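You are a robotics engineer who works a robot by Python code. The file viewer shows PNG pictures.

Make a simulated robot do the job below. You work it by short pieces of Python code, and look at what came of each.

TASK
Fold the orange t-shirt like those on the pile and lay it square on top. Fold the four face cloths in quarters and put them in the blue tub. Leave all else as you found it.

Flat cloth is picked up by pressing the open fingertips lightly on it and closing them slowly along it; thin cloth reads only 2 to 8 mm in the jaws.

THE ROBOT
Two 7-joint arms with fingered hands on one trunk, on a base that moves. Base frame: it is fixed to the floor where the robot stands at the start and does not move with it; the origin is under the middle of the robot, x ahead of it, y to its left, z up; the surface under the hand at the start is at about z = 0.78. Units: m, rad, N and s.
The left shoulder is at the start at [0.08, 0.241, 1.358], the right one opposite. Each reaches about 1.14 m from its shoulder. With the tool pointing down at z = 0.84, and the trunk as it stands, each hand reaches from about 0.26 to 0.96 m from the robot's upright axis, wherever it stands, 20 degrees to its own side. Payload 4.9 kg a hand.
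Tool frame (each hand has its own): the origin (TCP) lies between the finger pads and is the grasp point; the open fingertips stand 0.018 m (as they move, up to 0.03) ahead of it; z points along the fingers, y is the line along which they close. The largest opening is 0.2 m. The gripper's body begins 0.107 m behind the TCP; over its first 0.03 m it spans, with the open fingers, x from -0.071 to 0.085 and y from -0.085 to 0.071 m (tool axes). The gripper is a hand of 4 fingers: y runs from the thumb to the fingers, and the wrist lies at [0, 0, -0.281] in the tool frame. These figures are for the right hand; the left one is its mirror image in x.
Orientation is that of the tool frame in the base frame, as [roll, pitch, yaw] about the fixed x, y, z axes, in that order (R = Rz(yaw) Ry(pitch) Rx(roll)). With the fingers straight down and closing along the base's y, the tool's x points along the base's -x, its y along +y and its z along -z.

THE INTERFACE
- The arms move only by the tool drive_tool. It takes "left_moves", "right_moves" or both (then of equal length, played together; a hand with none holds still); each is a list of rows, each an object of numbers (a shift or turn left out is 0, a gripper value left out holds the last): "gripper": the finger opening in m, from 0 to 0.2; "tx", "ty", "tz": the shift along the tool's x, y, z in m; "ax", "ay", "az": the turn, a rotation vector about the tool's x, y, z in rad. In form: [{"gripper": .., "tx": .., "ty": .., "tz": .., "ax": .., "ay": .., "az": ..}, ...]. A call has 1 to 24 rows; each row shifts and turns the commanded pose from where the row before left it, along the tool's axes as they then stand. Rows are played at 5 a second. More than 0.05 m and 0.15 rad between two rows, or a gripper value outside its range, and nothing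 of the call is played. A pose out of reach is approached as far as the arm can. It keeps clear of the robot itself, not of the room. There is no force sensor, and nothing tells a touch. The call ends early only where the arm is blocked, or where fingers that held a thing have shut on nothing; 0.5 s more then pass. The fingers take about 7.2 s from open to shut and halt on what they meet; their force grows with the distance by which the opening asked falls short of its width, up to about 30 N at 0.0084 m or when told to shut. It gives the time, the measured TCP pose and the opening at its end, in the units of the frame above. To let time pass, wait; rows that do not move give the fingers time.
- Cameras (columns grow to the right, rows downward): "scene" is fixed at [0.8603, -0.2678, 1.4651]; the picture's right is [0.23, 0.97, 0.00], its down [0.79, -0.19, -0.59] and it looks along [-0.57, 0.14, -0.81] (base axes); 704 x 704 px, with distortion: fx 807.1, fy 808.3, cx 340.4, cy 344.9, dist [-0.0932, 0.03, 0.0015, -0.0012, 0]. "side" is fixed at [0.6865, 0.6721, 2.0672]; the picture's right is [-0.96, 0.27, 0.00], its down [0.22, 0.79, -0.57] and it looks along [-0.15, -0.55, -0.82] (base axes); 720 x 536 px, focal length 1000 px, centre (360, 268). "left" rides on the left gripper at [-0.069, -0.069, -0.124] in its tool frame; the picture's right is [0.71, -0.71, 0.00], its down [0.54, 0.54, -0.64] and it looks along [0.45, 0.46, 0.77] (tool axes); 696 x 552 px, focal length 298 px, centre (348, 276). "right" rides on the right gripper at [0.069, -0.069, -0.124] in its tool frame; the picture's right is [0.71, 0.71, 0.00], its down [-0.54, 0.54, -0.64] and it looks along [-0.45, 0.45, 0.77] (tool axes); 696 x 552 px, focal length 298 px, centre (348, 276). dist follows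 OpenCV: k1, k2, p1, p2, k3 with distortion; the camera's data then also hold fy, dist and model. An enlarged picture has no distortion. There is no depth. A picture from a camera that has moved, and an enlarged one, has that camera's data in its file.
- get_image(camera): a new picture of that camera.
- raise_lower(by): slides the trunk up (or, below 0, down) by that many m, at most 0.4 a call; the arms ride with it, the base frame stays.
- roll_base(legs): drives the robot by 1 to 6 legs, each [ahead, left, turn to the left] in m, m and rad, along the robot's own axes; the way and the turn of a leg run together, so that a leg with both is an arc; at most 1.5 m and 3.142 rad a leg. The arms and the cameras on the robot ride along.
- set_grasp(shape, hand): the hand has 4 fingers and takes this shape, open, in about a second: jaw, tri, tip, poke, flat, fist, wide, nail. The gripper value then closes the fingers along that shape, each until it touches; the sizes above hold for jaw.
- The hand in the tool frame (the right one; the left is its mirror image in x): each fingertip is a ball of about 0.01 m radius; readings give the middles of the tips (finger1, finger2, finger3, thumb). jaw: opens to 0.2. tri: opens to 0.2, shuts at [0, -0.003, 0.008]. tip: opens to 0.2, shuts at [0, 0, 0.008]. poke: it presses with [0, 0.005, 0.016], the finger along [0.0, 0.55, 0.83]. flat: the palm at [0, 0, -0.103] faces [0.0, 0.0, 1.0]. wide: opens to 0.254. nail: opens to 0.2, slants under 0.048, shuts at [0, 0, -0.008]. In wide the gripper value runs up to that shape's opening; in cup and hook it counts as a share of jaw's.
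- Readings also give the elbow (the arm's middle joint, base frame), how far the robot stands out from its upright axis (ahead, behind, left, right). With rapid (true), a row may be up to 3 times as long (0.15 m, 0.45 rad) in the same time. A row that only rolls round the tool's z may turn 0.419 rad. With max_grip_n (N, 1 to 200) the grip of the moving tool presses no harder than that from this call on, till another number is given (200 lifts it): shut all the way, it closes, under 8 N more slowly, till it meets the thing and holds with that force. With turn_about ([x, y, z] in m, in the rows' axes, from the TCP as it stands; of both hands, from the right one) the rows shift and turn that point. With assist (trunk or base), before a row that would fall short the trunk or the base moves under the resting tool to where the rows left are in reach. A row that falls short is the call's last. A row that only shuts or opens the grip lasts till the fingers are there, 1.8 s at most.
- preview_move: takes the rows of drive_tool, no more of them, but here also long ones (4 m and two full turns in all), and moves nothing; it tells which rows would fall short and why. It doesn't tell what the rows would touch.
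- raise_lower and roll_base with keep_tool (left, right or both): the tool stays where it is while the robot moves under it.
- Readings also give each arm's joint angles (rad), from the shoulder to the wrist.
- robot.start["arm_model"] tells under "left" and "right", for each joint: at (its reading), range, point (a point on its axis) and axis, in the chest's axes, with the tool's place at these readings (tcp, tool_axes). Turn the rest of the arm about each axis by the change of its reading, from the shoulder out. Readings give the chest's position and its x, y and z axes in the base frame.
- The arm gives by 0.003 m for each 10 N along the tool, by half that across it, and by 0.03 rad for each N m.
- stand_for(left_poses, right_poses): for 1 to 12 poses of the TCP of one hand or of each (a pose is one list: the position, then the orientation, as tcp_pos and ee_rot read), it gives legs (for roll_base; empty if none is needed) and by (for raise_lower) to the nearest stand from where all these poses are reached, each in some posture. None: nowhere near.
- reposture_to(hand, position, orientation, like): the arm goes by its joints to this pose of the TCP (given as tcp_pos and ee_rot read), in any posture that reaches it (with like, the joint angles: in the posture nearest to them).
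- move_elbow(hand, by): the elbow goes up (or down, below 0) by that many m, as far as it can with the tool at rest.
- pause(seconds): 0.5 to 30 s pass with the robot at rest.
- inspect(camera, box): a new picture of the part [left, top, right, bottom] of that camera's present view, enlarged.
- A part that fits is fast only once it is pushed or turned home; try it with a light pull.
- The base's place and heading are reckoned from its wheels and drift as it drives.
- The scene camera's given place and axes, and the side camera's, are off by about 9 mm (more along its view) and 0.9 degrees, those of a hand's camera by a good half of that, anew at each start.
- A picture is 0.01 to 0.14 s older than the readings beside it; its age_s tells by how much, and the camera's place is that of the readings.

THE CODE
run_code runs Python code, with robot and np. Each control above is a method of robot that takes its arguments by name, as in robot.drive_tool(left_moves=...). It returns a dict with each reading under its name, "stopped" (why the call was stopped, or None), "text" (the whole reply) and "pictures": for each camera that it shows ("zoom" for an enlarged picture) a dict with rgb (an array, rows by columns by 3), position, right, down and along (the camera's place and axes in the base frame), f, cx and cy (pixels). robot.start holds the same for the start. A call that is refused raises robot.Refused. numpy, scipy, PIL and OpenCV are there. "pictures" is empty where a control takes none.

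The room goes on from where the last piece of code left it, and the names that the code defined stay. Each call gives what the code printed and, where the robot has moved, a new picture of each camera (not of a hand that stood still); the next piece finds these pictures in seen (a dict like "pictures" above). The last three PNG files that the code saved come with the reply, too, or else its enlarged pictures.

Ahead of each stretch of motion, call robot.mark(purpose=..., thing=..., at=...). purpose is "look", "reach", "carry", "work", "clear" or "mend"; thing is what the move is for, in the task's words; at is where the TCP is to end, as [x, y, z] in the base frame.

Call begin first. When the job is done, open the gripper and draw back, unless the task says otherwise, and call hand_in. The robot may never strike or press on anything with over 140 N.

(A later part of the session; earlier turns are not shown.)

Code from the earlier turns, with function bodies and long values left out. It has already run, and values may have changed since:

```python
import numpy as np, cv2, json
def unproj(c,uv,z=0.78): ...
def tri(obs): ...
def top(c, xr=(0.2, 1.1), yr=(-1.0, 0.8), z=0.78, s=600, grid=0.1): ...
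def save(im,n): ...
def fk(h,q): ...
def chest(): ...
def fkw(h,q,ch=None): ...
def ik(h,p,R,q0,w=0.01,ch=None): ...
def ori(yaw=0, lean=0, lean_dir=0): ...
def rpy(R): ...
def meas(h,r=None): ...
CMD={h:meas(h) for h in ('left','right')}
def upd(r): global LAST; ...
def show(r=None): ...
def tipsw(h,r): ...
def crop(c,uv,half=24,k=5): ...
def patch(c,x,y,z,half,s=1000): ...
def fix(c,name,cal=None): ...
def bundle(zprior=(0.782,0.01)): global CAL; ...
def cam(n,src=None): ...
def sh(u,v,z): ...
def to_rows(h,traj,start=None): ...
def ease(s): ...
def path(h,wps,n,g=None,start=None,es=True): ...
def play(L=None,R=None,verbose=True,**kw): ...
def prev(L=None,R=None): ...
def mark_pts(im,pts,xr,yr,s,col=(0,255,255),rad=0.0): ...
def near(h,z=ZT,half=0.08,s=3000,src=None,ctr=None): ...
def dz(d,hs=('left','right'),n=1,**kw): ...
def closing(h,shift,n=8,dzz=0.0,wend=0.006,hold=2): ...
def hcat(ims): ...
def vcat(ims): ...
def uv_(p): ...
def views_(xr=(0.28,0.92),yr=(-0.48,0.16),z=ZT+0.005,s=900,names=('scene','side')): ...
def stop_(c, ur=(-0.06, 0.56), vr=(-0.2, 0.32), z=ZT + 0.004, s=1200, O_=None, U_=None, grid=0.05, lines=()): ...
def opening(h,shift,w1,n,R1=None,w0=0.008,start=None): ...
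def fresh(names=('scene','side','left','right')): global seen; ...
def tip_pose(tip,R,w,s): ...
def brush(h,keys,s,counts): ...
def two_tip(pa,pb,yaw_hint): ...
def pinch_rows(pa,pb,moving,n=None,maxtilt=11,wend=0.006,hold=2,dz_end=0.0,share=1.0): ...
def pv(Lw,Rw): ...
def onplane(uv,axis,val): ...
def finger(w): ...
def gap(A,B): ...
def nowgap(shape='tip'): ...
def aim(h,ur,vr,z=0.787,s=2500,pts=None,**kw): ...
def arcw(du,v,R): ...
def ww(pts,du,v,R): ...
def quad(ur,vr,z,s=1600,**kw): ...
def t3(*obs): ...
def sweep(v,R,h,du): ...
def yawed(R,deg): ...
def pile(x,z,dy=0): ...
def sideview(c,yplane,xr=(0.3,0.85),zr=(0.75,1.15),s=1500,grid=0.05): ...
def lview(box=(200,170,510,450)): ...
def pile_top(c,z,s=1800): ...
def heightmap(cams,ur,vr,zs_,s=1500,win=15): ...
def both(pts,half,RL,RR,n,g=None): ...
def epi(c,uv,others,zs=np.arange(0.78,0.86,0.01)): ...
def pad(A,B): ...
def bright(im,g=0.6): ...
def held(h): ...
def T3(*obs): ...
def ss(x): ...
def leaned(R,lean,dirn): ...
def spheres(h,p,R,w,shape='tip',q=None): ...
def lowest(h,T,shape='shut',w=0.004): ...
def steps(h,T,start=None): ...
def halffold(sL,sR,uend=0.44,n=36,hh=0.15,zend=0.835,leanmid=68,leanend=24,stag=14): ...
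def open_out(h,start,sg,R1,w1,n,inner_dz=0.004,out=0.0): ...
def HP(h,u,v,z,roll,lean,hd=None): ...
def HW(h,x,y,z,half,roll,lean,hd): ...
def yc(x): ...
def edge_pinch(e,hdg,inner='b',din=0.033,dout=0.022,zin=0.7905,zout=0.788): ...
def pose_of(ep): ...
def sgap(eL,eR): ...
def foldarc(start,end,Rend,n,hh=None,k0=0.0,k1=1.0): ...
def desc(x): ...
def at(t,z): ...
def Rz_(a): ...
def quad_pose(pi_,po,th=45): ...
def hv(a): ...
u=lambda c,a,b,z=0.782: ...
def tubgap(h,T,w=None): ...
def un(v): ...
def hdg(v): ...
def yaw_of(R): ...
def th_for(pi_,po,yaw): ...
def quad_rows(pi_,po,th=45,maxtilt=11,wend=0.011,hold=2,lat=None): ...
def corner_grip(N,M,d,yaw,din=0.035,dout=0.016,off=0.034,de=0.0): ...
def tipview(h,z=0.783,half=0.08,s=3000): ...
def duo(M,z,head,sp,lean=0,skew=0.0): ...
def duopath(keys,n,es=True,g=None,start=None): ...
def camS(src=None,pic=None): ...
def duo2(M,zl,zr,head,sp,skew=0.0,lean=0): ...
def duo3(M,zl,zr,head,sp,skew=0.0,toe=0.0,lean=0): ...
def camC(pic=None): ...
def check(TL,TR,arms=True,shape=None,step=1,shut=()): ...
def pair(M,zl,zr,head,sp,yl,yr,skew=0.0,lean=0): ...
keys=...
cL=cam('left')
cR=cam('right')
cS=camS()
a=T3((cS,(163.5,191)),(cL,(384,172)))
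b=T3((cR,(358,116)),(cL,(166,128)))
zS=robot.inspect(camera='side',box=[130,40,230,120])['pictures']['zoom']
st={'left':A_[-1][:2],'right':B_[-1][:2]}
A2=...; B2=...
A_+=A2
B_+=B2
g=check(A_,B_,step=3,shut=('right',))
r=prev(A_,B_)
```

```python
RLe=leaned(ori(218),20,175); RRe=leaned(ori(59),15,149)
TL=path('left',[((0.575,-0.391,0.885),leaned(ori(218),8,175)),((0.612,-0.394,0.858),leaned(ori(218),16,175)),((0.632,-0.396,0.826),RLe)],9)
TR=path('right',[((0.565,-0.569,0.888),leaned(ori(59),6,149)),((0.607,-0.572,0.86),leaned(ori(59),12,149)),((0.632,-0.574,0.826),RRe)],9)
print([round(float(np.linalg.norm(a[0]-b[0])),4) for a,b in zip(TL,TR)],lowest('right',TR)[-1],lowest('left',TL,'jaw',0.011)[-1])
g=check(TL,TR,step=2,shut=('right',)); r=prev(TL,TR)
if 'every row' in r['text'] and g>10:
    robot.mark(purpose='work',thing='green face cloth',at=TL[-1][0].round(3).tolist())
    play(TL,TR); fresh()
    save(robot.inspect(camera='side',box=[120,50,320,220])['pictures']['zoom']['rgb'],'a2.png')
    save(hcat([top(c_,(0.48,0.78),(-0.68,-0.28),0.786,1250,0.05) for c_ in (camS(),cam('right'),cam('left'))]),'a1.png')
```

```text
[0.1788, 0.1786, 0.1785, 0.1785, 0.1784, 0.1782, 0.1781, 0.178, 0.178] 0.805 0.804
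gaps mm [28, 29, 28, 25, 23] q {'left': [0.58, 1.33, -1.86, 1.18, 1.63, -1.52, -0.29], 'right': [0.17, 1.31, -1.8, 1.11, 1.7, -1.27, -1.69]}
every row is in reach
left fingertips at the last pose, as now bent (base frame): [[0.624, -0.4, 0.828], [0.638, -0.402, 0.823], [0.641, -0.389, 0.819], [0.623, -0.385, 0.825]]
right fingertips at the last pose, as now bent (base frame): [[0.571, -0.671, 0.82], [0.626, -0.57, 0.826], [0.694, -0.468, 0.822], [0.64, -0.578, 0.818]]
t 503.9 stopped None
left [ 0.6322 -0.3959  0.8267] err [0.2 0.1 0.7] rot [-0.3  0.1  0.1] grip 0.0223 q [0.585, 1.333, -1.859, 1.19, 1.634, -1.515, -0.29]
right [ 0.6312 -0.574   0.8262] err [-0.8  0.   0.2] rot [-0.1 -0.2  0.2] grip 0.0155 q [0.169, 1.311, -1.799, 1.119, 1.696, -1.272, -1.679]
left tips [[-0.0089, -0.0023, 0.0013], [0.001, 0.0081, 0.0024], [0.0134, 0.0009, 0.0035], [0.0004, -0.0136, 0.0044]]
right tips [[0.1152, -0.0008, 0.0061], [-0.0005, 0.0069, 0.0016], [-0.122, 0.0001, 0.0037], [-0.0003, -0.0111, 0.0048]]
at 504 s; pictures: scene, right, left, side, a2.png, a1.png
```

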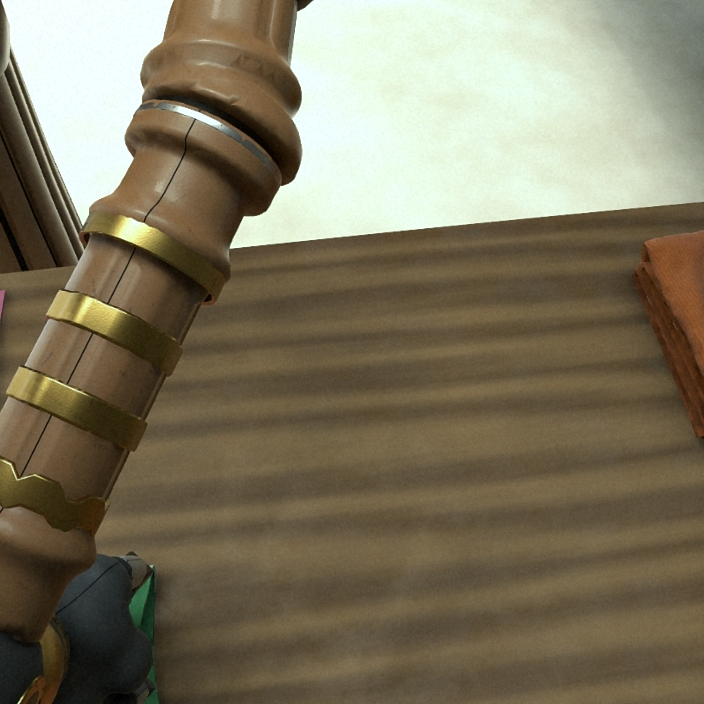

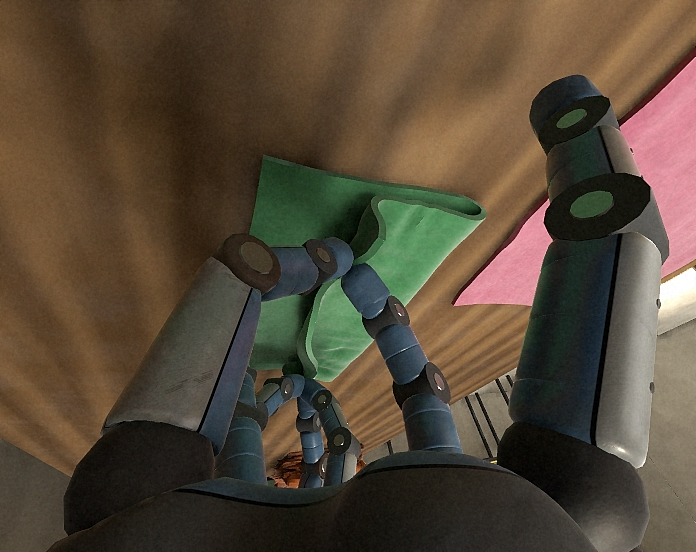

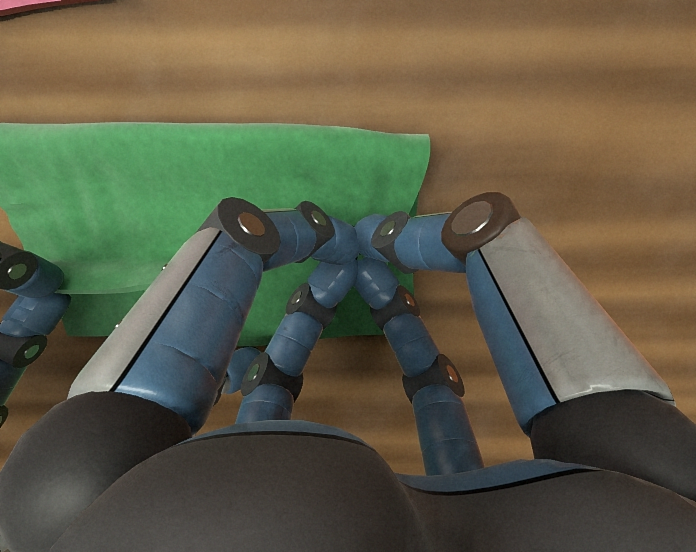

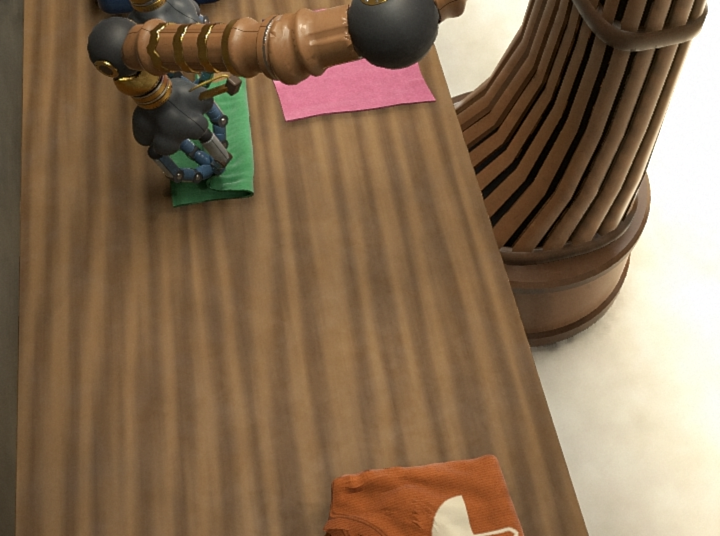

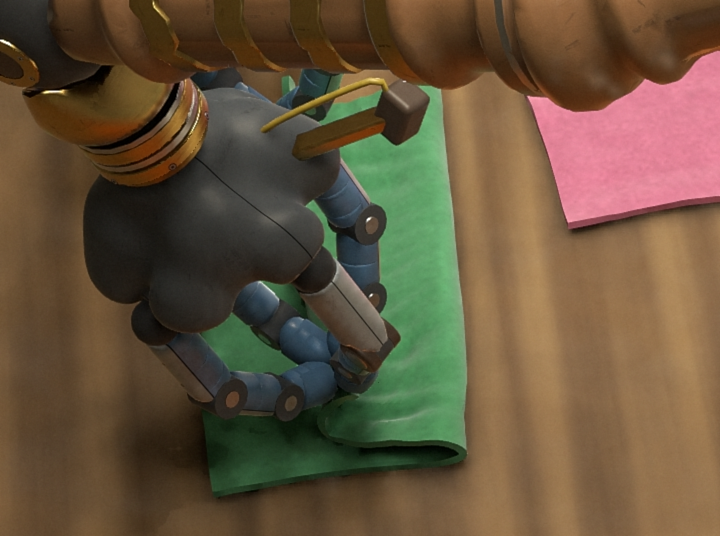

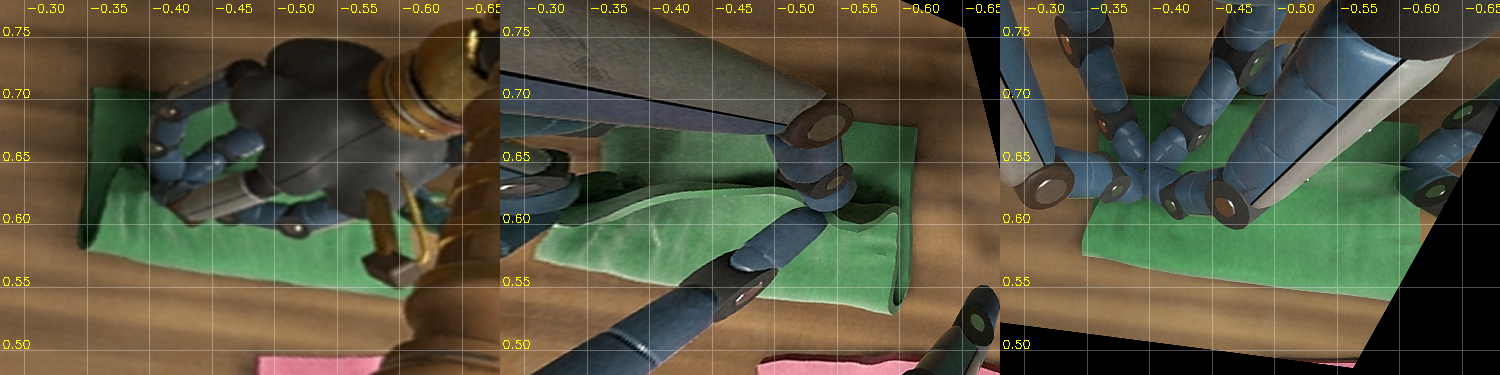

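```python
d3=np.r_[hv(-5),0]
TL=path('left',[((0.639,-0.396,0.819),RLe)],3); TR=path('right',[((0.657,-0.574,0.818),RRe)],3)
TL+=opening('left',0.026*d3+[0,0.008,0],0.04,5,R1=leaned(ori(218),12,175),w0=0.014,start=TL[-1][:2])
TR+=opening('right',np.r_[0.024*hv(-22),0],0.034,5,R1=leaned(ori(55),8,145),w0=0.008,start=TR[-1][:2])
pl=TL[-1][0]; pr=TR[-1][0]
TL+=path('left',[(pl+0.032*d3+[0,0.008,-0.002],leaned(ori(218),4,175)),(pl+0.04*d3+[0,0.03,0.03],ori(218)),(pl+[0.02,0.09,0.10],ori(218))],9,start=TL[-1][:2])
TR+=path('right',[(pr+0.018*d3+[0,-0.004,0.0],ori(50)),(pr+0.02*d3+[0,-0.02,0.03],ori(42)),(pr+[-0.02,-0.05,0.08],ori(25))],9,start=TR[-1][:2])
print(steps('left',TL),steps('right',TR)); print(lowest('right',TR,'tip'),lowest('left',TL,'jaw',0.011))
g=check(TL,TR,step=1); r=prev(TL,TR)
if 'every row' in r['text'] and g>8:
    robot.mark(purpose='work',thing='green face cloth',at=TL[7][0].round(3).tolist())
    play(TL,TR); fresh()
    save(robot.inspect(camera='side',box=[120,50,320,220])['pictures']['zoom']['rgb'],'a2.png')
    save(hcat([top(c_,(0.48,0.78),(-0.68,-0.28),0.786,1250,0.05) for c_ in (camS(),cam('right'),cam('left'))]),'a1.png')
```

```text
(np.float64(0.028), np.float64(0.06)) (np.float64(0.022), np.float64(0.087))
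[0.802, 0.799, 0.797, 0.796, 0.796, 0.796, 0.796, 0.796, 0.797, 0.798, 0.8, 0.818, 0.837, 0.852, 0.865, 0.874, 0.879] [0.802, 0.799, 0.797, 0.796, 0.796, 0.796, 0.796, 0.796, 0.796, 0.796, 0.799, 0.823, 0.845, 0.864, 0.88, 0.893, 0.9]
gaps mm [16, 21, 25, 25, 27, 29, 30, 31, 31, 34, 44, 75, 109, 140, 162, 180, 192] q {'left': [0.85, 1.48, -1.81, 1.46, 1.5, -1.33, -0.27], 'right': [0.28, 1.49, -1.87, 1.4, 1.54, -1.26, -0.87]}
every row is in reach
left fingertips at the last pose, as now bent (base frame): [[0.677, -0.304, 0.918], [0.691, -0.306, 0.918], [0.696, -0.293, 0.915], [0.677, -0.289, 0.914]]
right fingertips at the last pose, as now bent (base frame): [[0.555, -0.681, 0.892], [0.656, -0.626, 0.896], [0.769, -0.581, 0.894], [0.663, -0.643, 0.893]]
t 508.1 stopped None
left [ 0.6854 -0.3004  0.9186] err [ 0.5 -0.1 -0.4] rot [-0.2  0.1 -0. ] grip 0.0406 q [0.848, 1.487, -1.82, 1.466, 1.515, -1.311, -0.279]
right [ 0.6592 -0.6333  0.898 ] err [-0.1 -0.3  0. ] rot [ 0.1  0.  -0.2] grip 0.0329 q [0.283, 1.496, -1.878, 1.401, 1.545, -1.251, -0.864]
left tips [[-0.0297, 0.0001, 0.0081], [-0.0002, 0.0295, 0.0082], [0.0305, 0.0003, 0.0083], [-0.0001, -0.0302, 0.0086]]
right tips [[0.1463, 0.0002, -0.0127], [0.0008, 0.0273, 0.0081], [-0.1448, 0.0004, -0.0133], [0.0001, -0.0275, 0.0082]]
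at 508 s; pictures: scene, right, left, side, a2.png, a1.png
```

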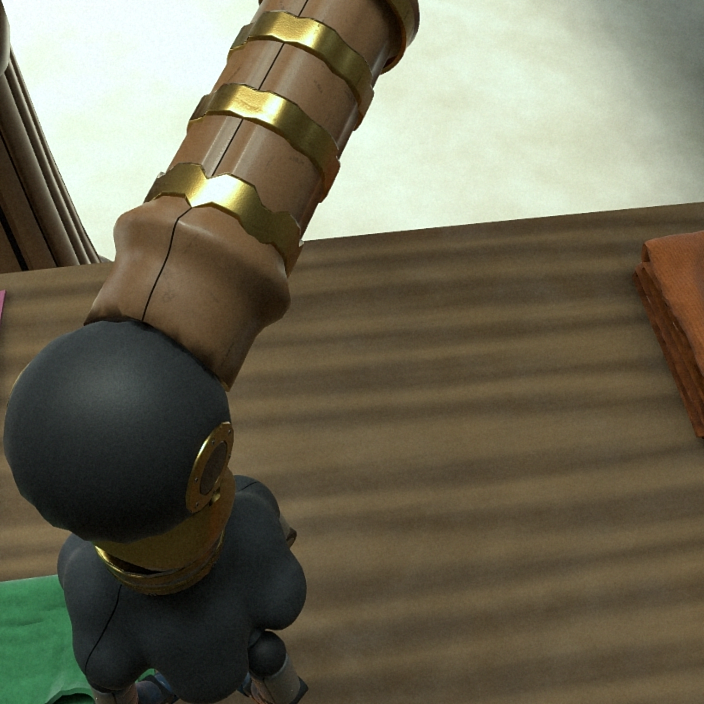

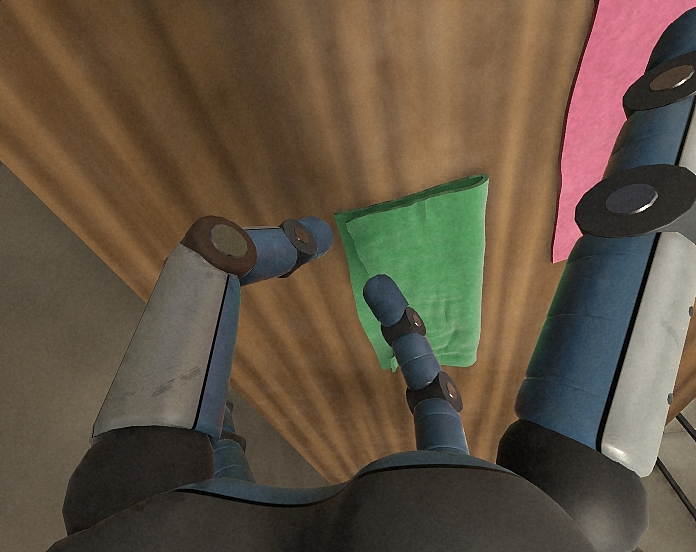

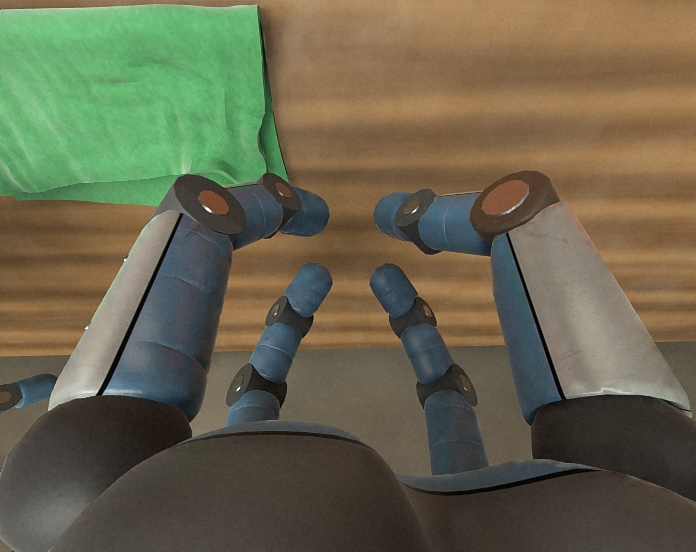

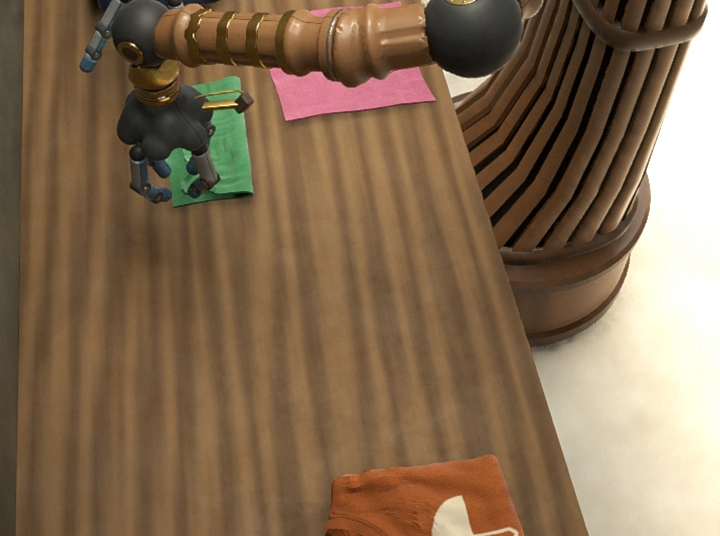

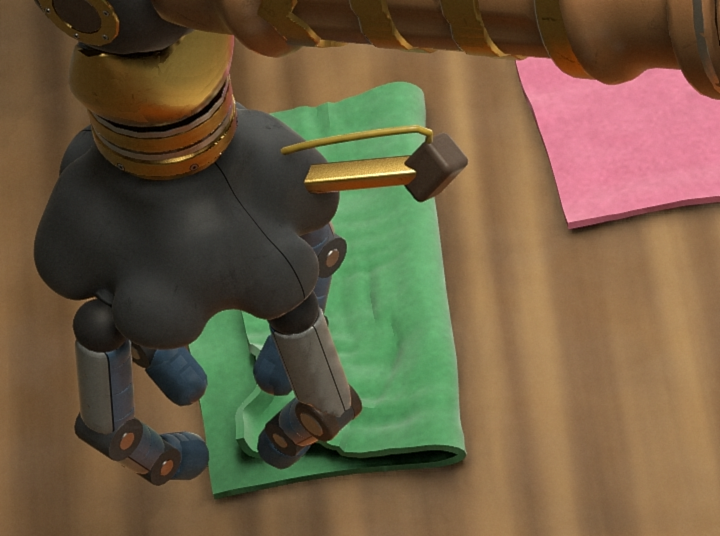

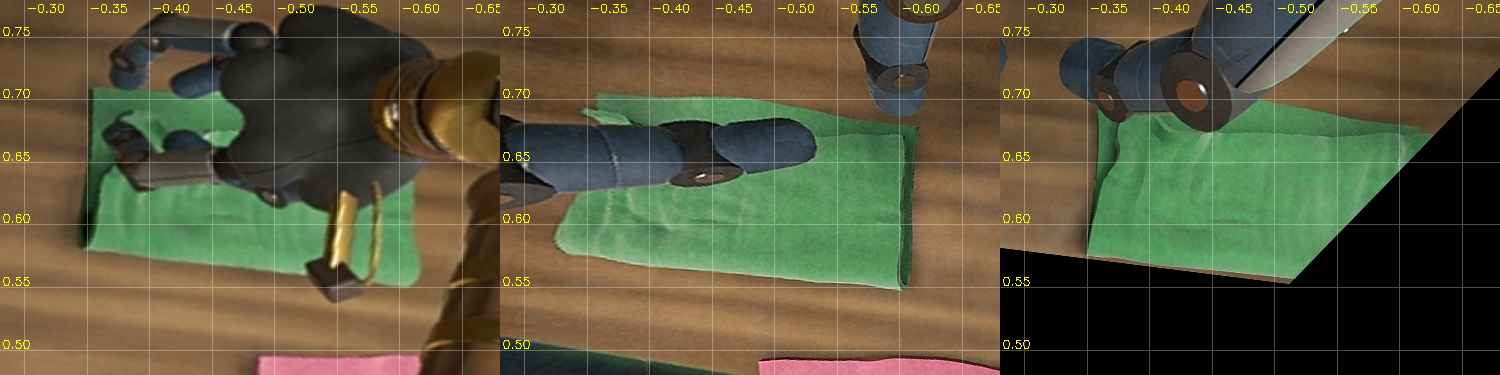

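```python
cR=cam('right'); cL=cam('left')
pB=unproj(cR,np.array([334,214.]),0.783); pF=unproj(cR,np.array([489,178.]),0.786); pG=unproj(cL,np.array([259,5.]),0.786)
print(pB.round(4),pF.round(4),pG.round(4))
eR_=(pB+pF)[:2]/2; eL_=(np.array([0.707,-0.356])+pG[:2])/2; d=eL_-eR_; hd=hdg(d); print(eR_,eL_,hd,np.linalg.norm(d))
ep=edge_pinch(eR_,hd,'b',din=0.041,dout=0.02,zin=0.7930,zout=0.788)
p,R,w=pose_of(ep); print(p,w,yaw_of(R))
TR=path('right',[(p+[0.003,-0.004,0.04],R),(p+[0,0,0.012],R),(p,R)],11,g=w)
TL=path('left',[((0.66,-0.14,0.93),ori(218))],11,g=0.07)
PR=pinch_rows(*ep)
print(steps('left',TL),steps('right',TR))
g=check(TL,TR,step=2); r=prev(TL,TR)
if 'every row' in r['text'] and g>10:
    robot.mark(purpose='reach',thing='green face cloth',at=p.round(3).tolist())
    play(TL,TR,verbose=False); play(None,PR); fresh(); print(held('right'))
    save(robot.inspect(camera='right',box=[220,120,500,340])['pictures']['zoom']['rgb'],'a2.png')
    save(hcat([top(c_,(0.48,0.78),(-0.68,-0.28),0.786,1250,0.05) for c_ in (camS(),cam('right'),camC())]),'a1.png')
```

```text
[ 0.6788 -0.6126  0.783 ] [ 0.5472 -0.6015  0.786 ] [ 0.5759 -0.3477  0.786 ]
[ 0.613 -0.607] [ 0.6414 -0.3519] 83.6437130933768 0.2567495283995224
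[ 0.6141 -0.5972  0.7985] 0.04120457499239738 -6.356286906623211
(np.float64(0.019), np.float64(0.0)) (np.float64(0.018), np.float64(0.08))
gaps mm [199, 221, 253, 288, 319, 340] q {'left': [1.04, 1.51, -1.82, 1.4, 1.55, -1.31, -0.55], 'right': [0.27, 1.35, -1.93, 1.42, 1.41, -1.1, -0.24]}
every row is in reach
left fingertips at the last pose, as now bent (base frame): [[0.637, -0.159, 0.922], [0.678, -0.163, 0.922], [0.684, -0.122, 0.922], [0.642, -0.116, 0.922]]
right fingertips at the last pose, as now bent (base frame): [[0.469, -0.582, 0.811], [0.617, -0.569, 0.793], [0.758, -0.614, 0.812], [0.611, -0.623, 0.788]]
t 514.1 stopped None
left [ 0.6606 -0.1401  0.9304] err [ 0.6 -0.1  0.4] rot [-0.2  0.1 -0. ] grip 0.0707 q [1.044, 1.51, -1.826, 1.393, 1.559, -1.309, -0.555]
right [ 0.6156 -0.5805  0.8002] err [-0.4 -0.   1.9] rot [-0.2  0.1  0.1] grip 0.0183 q [0.305, 1.318, -1.909, 1.435, 1.401, -1.026, -0.265]
right tips [[0.1157, -0.0004, 0.0058], [-0.0004, 0.0087, 0.0023], [-0.1153, 0.0001, 0.0063], [0.0, -0.0114, 0.0047]]
True
at 514 s; pictures: scene, right, left, side, a2.png, a1.png
```

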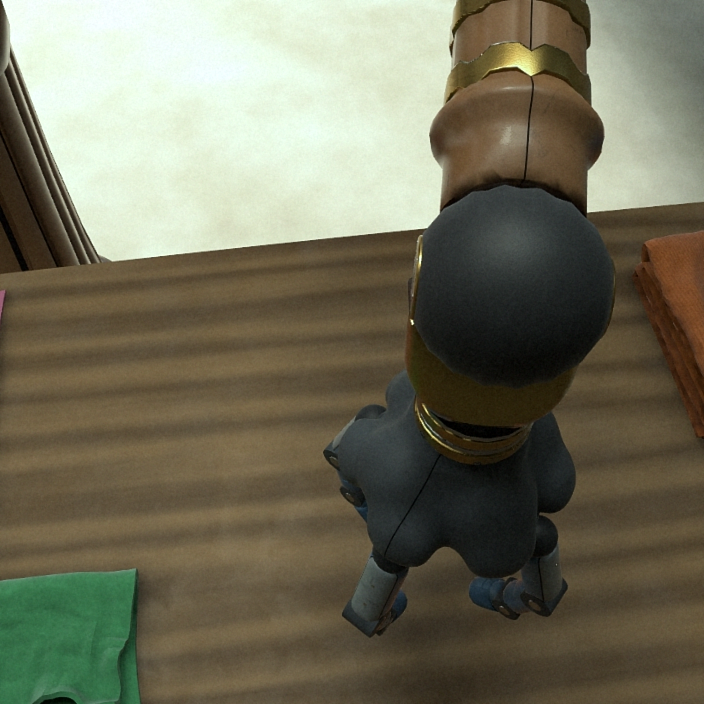

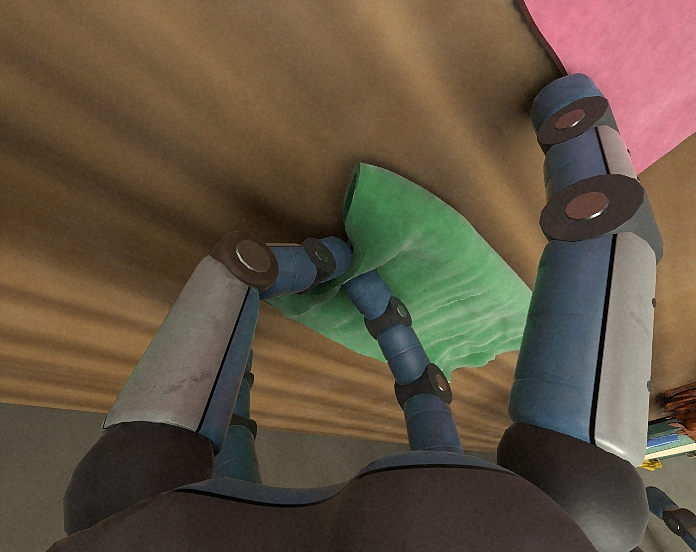

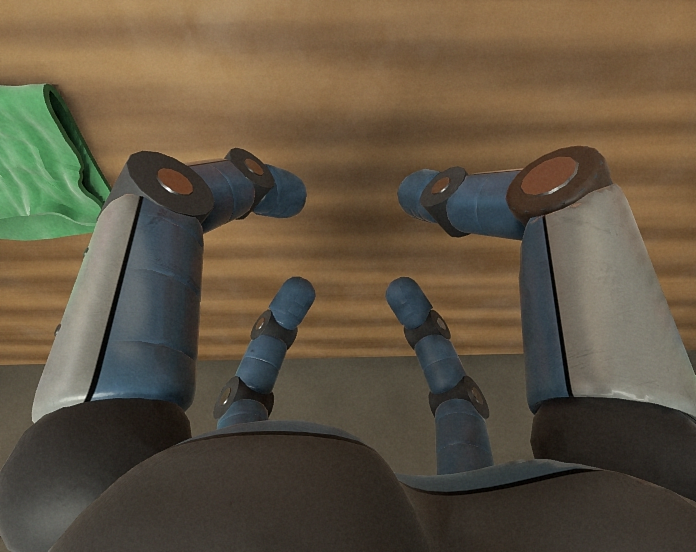

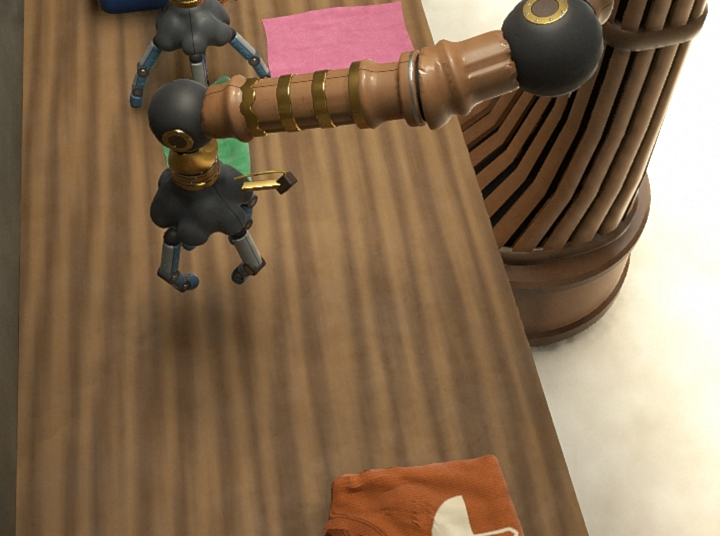

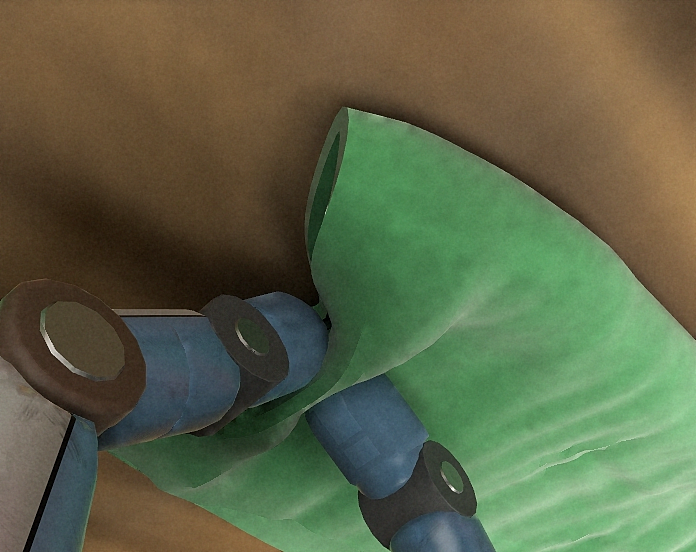

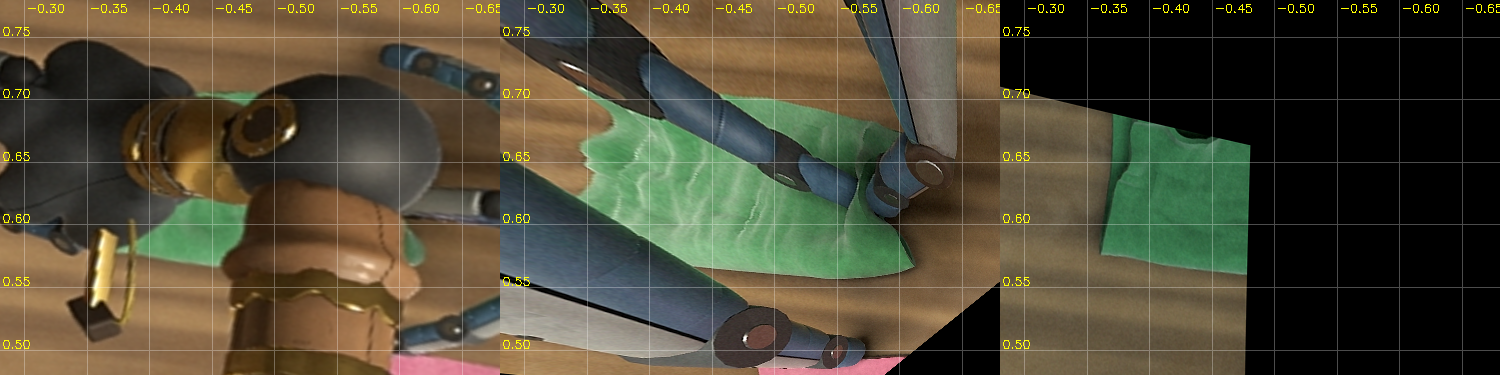

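```python
p0,R0=CMD['right']; eL_=np.array([0.641,-0.368]); d=eL_-p0[:2]; L_=np.linalg.norm(d); d/=L_; hd=hdg(d); print(hd,L_)
Ry=ori(hd-90); Re=leaned(Ry,15,hd+180)
end=np.r_[eL_-0.030*d,0.817]
ARC=foldarc((p0,R0),end,Re,14,hh=0.072,k0=0.15,k1=0.8)
g=check(None,ARC,step=2,shut=('right',)); r=prev(None,ARC)
if g>15 and 'every row' in r['text']:
    robot.mark(purpose='work',thing='green face cloth',at=end.round(3).tolist())
    play(None,ARC[:6]); fresh()
    save(robot.inspect(camera='right',box=[200,60,540,360])['pictures']['zoom']['rgb'],'a2.png')
```

```text
83.28011204256445 0.21394756151891836
gaps mm [336, 323, 278, 203, 138, 92, 76, 74] q {'left': [1.04, 1.51, -1.83, 1.4, 1.55, -1.31, -0.55], 'right': [-0.63, 1.28, -1.82, 0.19, 1.61, -1.42, -0.59]}
right hand would fall short: row 11, 12, 13 (row 11: the arm is stretched; short by 0.003 m and 0.0 rad; the last pose is in reach with the trunk moved by -0.1 m; with assist the robot looks for a place from which the rows are in reach)
right fingertips at the last pose, as now bent (base frame): [[0.521, -0.386, 0.811], [0.638, -0.389, 0.813], [0.752, -0.413, 0.812], [0.635, -0.41, 0.816]]
at 514 s; pictures: scene, side
```

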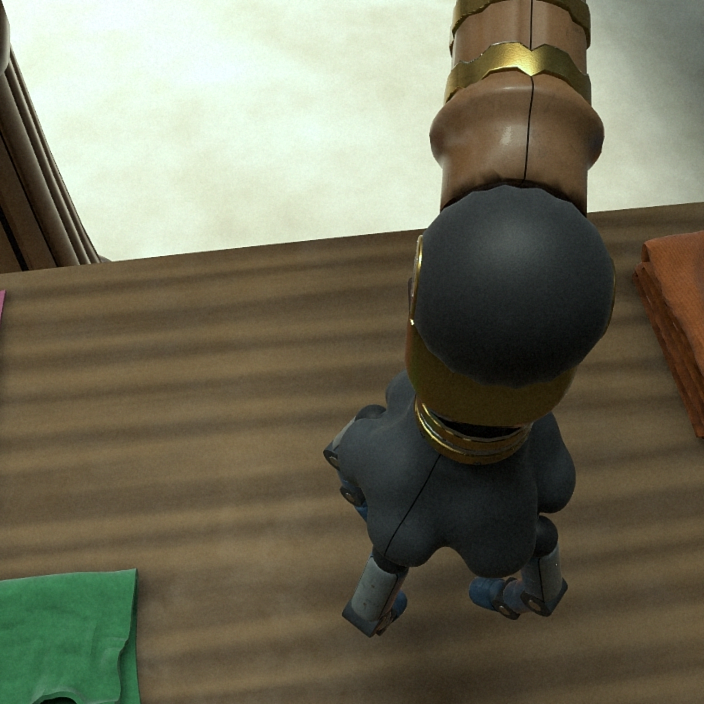

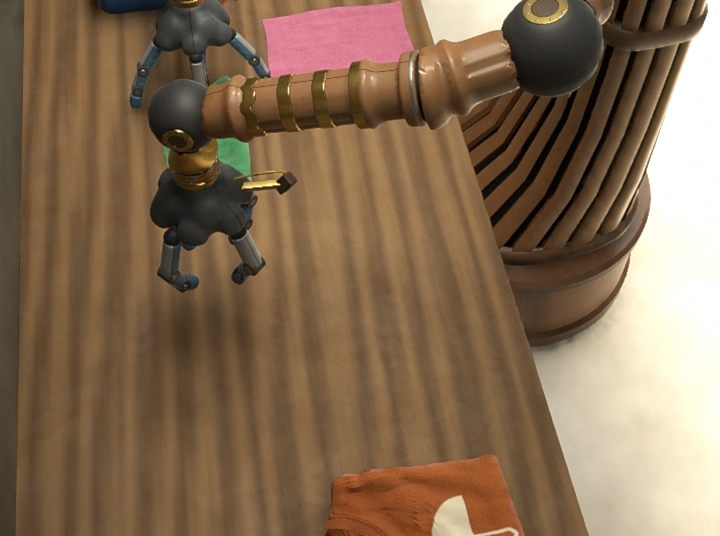

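```python
Re=leaned(Ry,2,hd+180)
ARC=foldarc((p0,R0),end,Re,14,hh=0.072,k0=0.15,k1=0.8)
REL=opening('right',np.r_[0.016*d,0.006],0.038,6,R1=leaned(Ry,-3,hd+180),start=ARC[-1][:2])
g=check(None,ARC+REL,step=3); r=prev(None,ARC+REL)
if g>15 and 'every row' in r['text']:
    robot.mark(purpose='work',thing='green face cloth',at=end.round(3).tolist())
    play(None,ARC[:6]); fresh()
    save(robot.inspect(camera='right',box=[200,60,540,360])['pictures']['zoom']['rgb'],'a2.png')
```

```text
gaps mm [336, 307, 220, 144, 126, 124, 122, 121] q {'left': [1.04, 1.51, -1.83, 1.4, 1.55, -1.31, -0.55], 'right': [-0.29, 1.32, -1.78, 0.75, 1.57, -1.2, -0.38]}
every row is in reach
right fingertips at the last pose, as now bent (base frame): [[0.524, -0.368, 0.817], [0.64, -0.372, 0.822], [0.754, -0.395, 0.818], [0.637, -0.393, 0.818]]
t 515.8 stopped None
left [ 0.6608 -0.14    0.9302] err [0.8 0.  0.2] rot [-0.2  0.2 -0. ] grip 0.0707 q [1.045, 1.511, -1.824, 1.395, 1.559, -1.311, -0.553]
right [ 0.6227 -0.5145  0.8752] err [-0.9  0.8  0.3] rot [ 0.  -0.   0.1] grip 0.0177 q [0.143, 1.421, -1.84, 1.367, 1.494, -1.166, -0.202]
right tips [[0.1157, -0.0004, 0.0058], [-0.0001, 0.0074, 0.0017], [-0.1153, 0.0001, 0.0063], [0.0, -0.0114, 0.0047]]
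at 516 s; pictures: scene, right, side, a2.png
```

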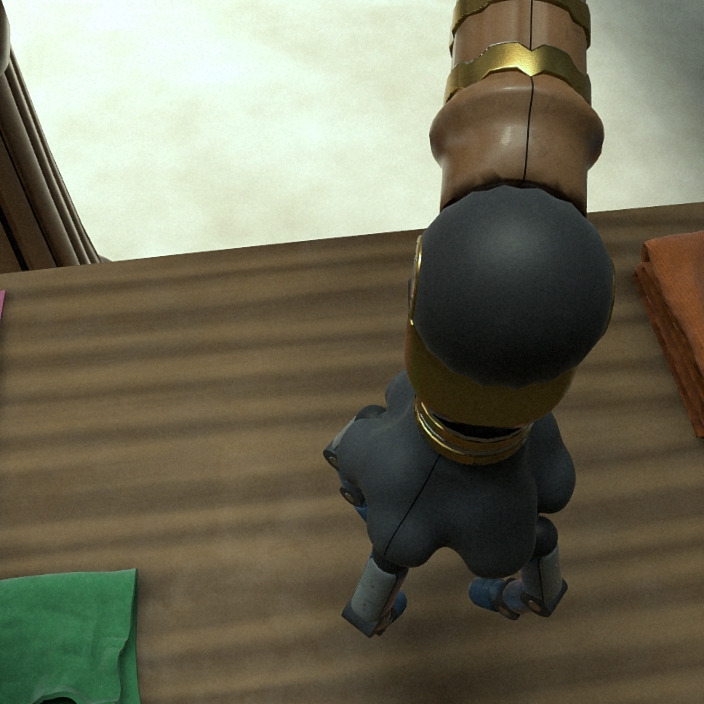

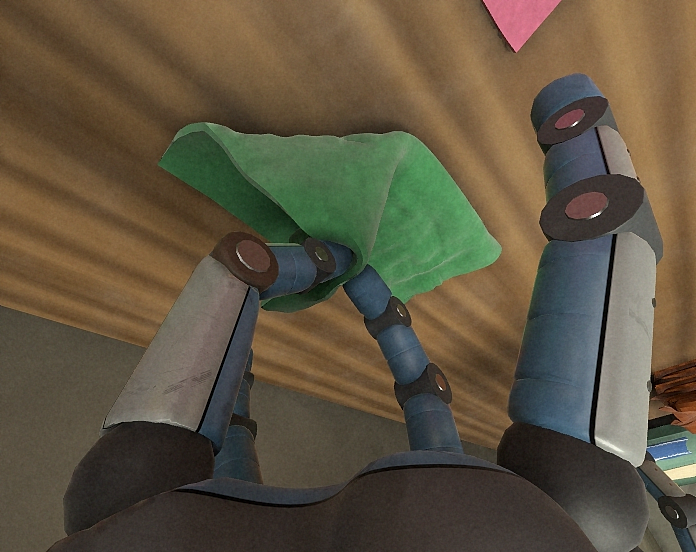

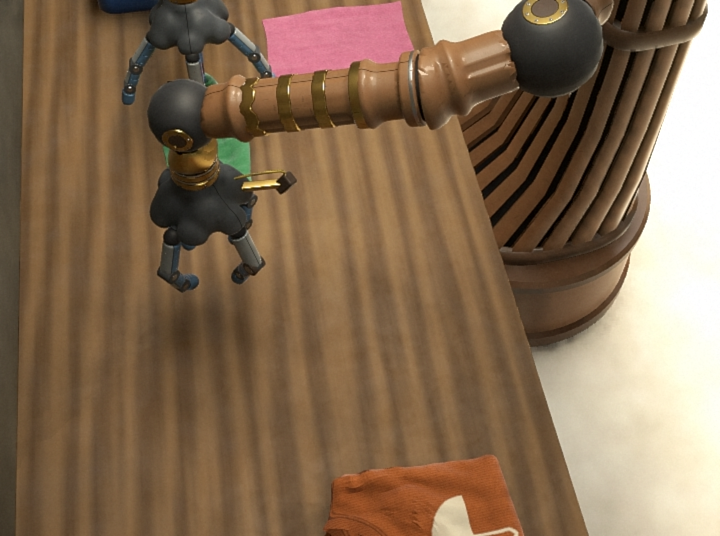

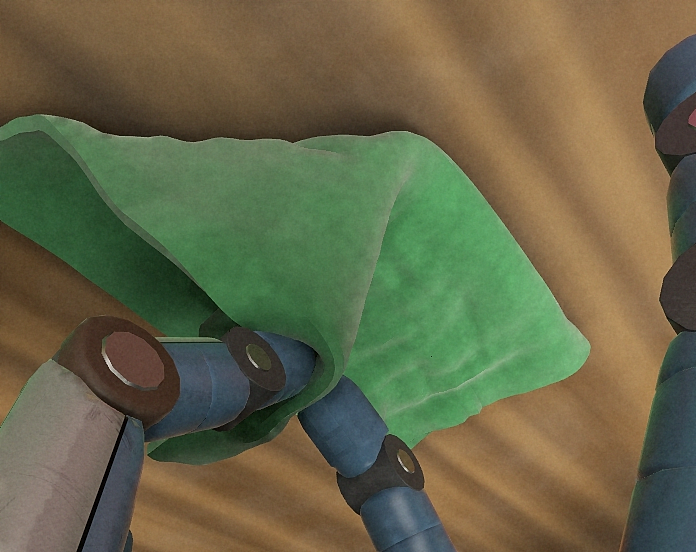

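```python
back=[(t[0],t[1],None) for t in ARC[:5][::-1]]+[(p0+[0,0,0.006]-0.003*np.r_[d,0],R0,None)]
back+=opening('right',np.r_[-0.008*d,0.006],0.052,8,R1=Ry,start=back[-1][:2])
back+=path('right',[(back[-1][0]+[0,0,0.025],Ry)],3,start=back[-1][:2])
r=prev(None,back)
if 'every row' in r['text']:
    robot.mark(purpose='mend',thing='green face cloth',at=back[-1][0].round(3).tolist())
    play(None,back); fresh()
    save(robot.inspect(camera='right',box=[200,100,540,380])['pictures']['zoom']['rgb'],'a2.png')
    save(tipview('right',0.785,0.10,3000),'a1.png')
```

```text
every row is in reach
right fingertips at the last pose, as now bent (base frame): [[0.499, -0.578, 0.83], [0.615, -0.583, 0.834], [0.729, -0.605, 0.83], [0.613, -0.603, 0.831]]
t 520.0 stopped None
left [ 0.6607 -0.1399  0.9302] err [0.7 0.1 0.2] rot [-0.2  0.2 -0. ] grip 0.0707 q [1.045, 1.511, -1.824, 1.395, 1.559, -1.311, -0.555]
right [ 0.6146 -0.5911  0.8353] err [-0.1  0.3 -0. ] rot [-0.  -0.2 -0.1] grip 0.0508 q [0.218, 1.407, -1.92, 1.419, 1.447, -1.203, -0.192]
right tips [[0.1455, -0.0002, -0.0135], [-0.0004, 0.0362, 0.0069], [-0.1464, -0.0001, -0.0131], [-0.0005, -0.0364, 0.0078]]
at 520 s; pictures: scene, right, side, a2.png, a1.png
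```

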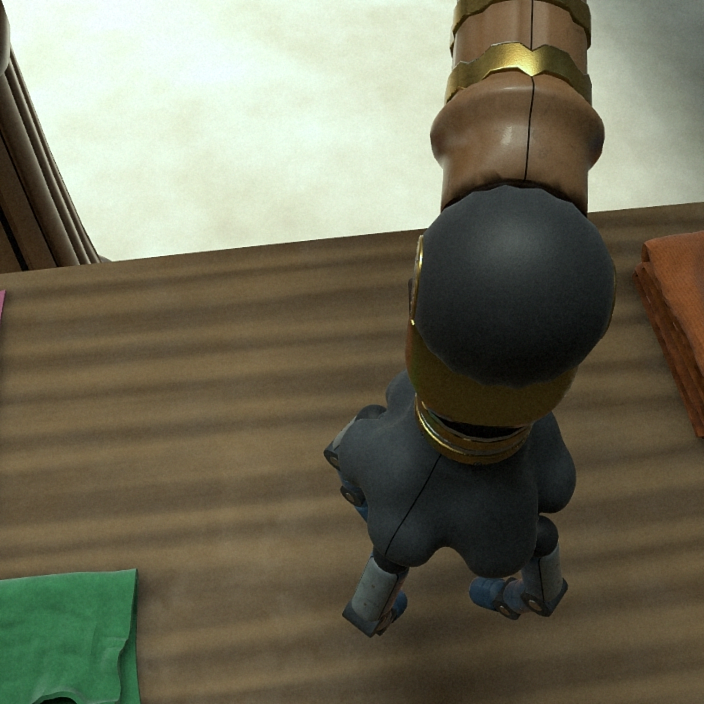

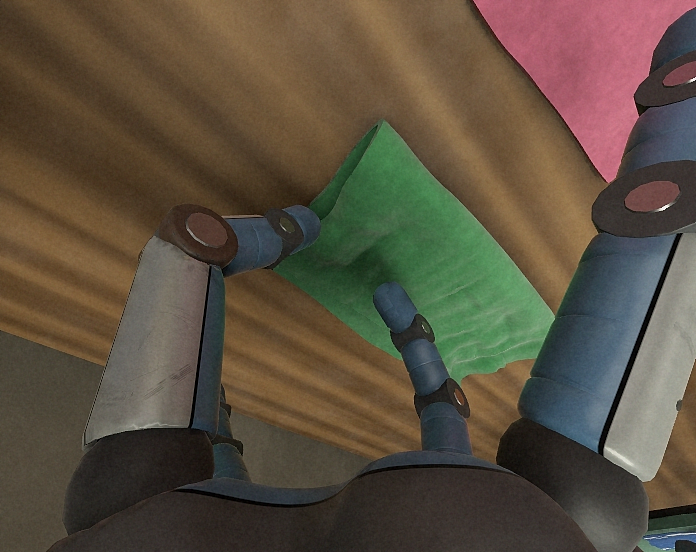

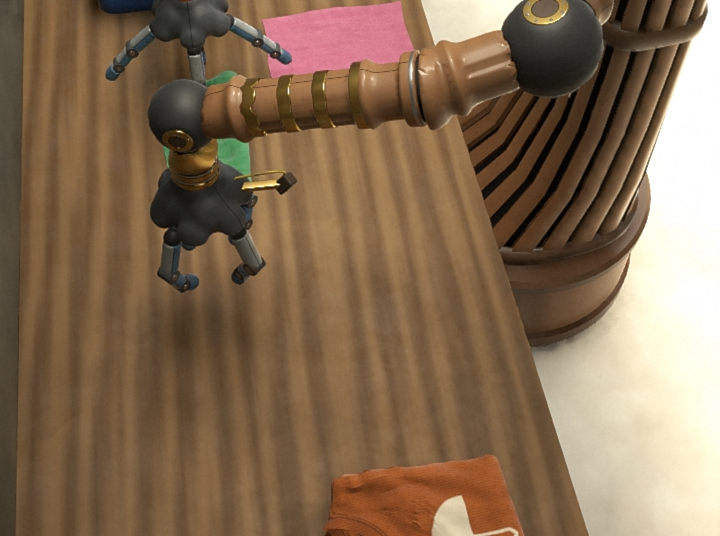

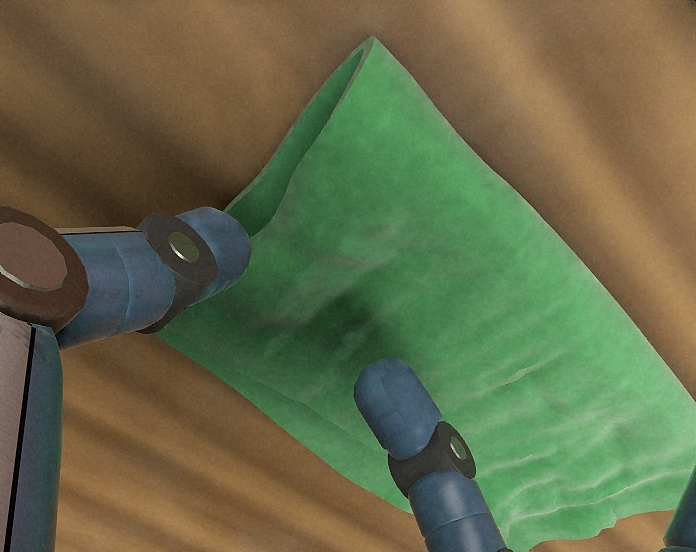

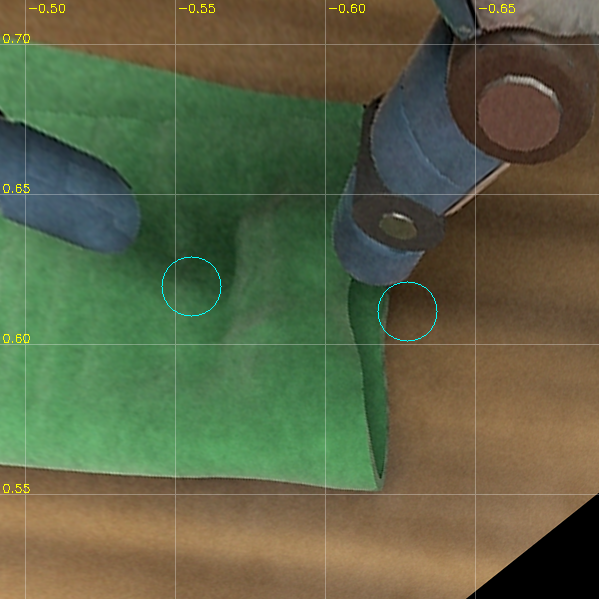

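```python
ep=edge_pinch(np.array([0.612,-0.620]),84,'b',din=0.054,dout=0.018,zin=0.7930,zout=0.787)
p,R,w=pose_of(ep); print(p,w)
TR=path('right',[(p+[0,0,0.012],R),(p,R)],4,g=w)+pinch_rows(*ep,maxtilt=15)
robot.mark(purpose='reach',thing='green face cloth',at=p.round(3).tolist())
play(None,TR); fresh(); print(held('right'))
save(robot.inspect(camera='right',box=[240,140,460,340])['pictures']['zoom']['rgb'],'a2.png')
save(hcat([top(c_,(0.48,0.78),(-0.68,-0.28),0.786,1250,0.05) for c_ in (camS(),cam('right'),camC())]),'a1.png')
```

```text
[ 0.6138 -0.6028  0.798 ] 0.05224956747275375
t 523.9 stopped None
left [ 0.6607 -0.1401  0.9304] err [ 0.7 -0.1  0.4] rot [-0.2  0.1 -0. ] grip 0.0707 q [1.045, 1.511, -1.824, 1.395, 1.559, -1.311, -0.555]
right [ 0.6159 -0.581   0.7993] err [-0.2 -0.3  1.5] rot [0.1 0.2 0. ] grip 0.0211 q [0.333, 1.311, -1.913, 1.45, 1.41, -0.984, -0.29]
right tips [[0.1146, -0.0002, 0.0055], [0.0024, 0.0101, 0.0026], [-0.116, 0.0001, 0.0063], [0.0001, -0.0131, 0.0035]]
True
at 524 s; pictures: scene, right, side, a2.png, a1.png
```

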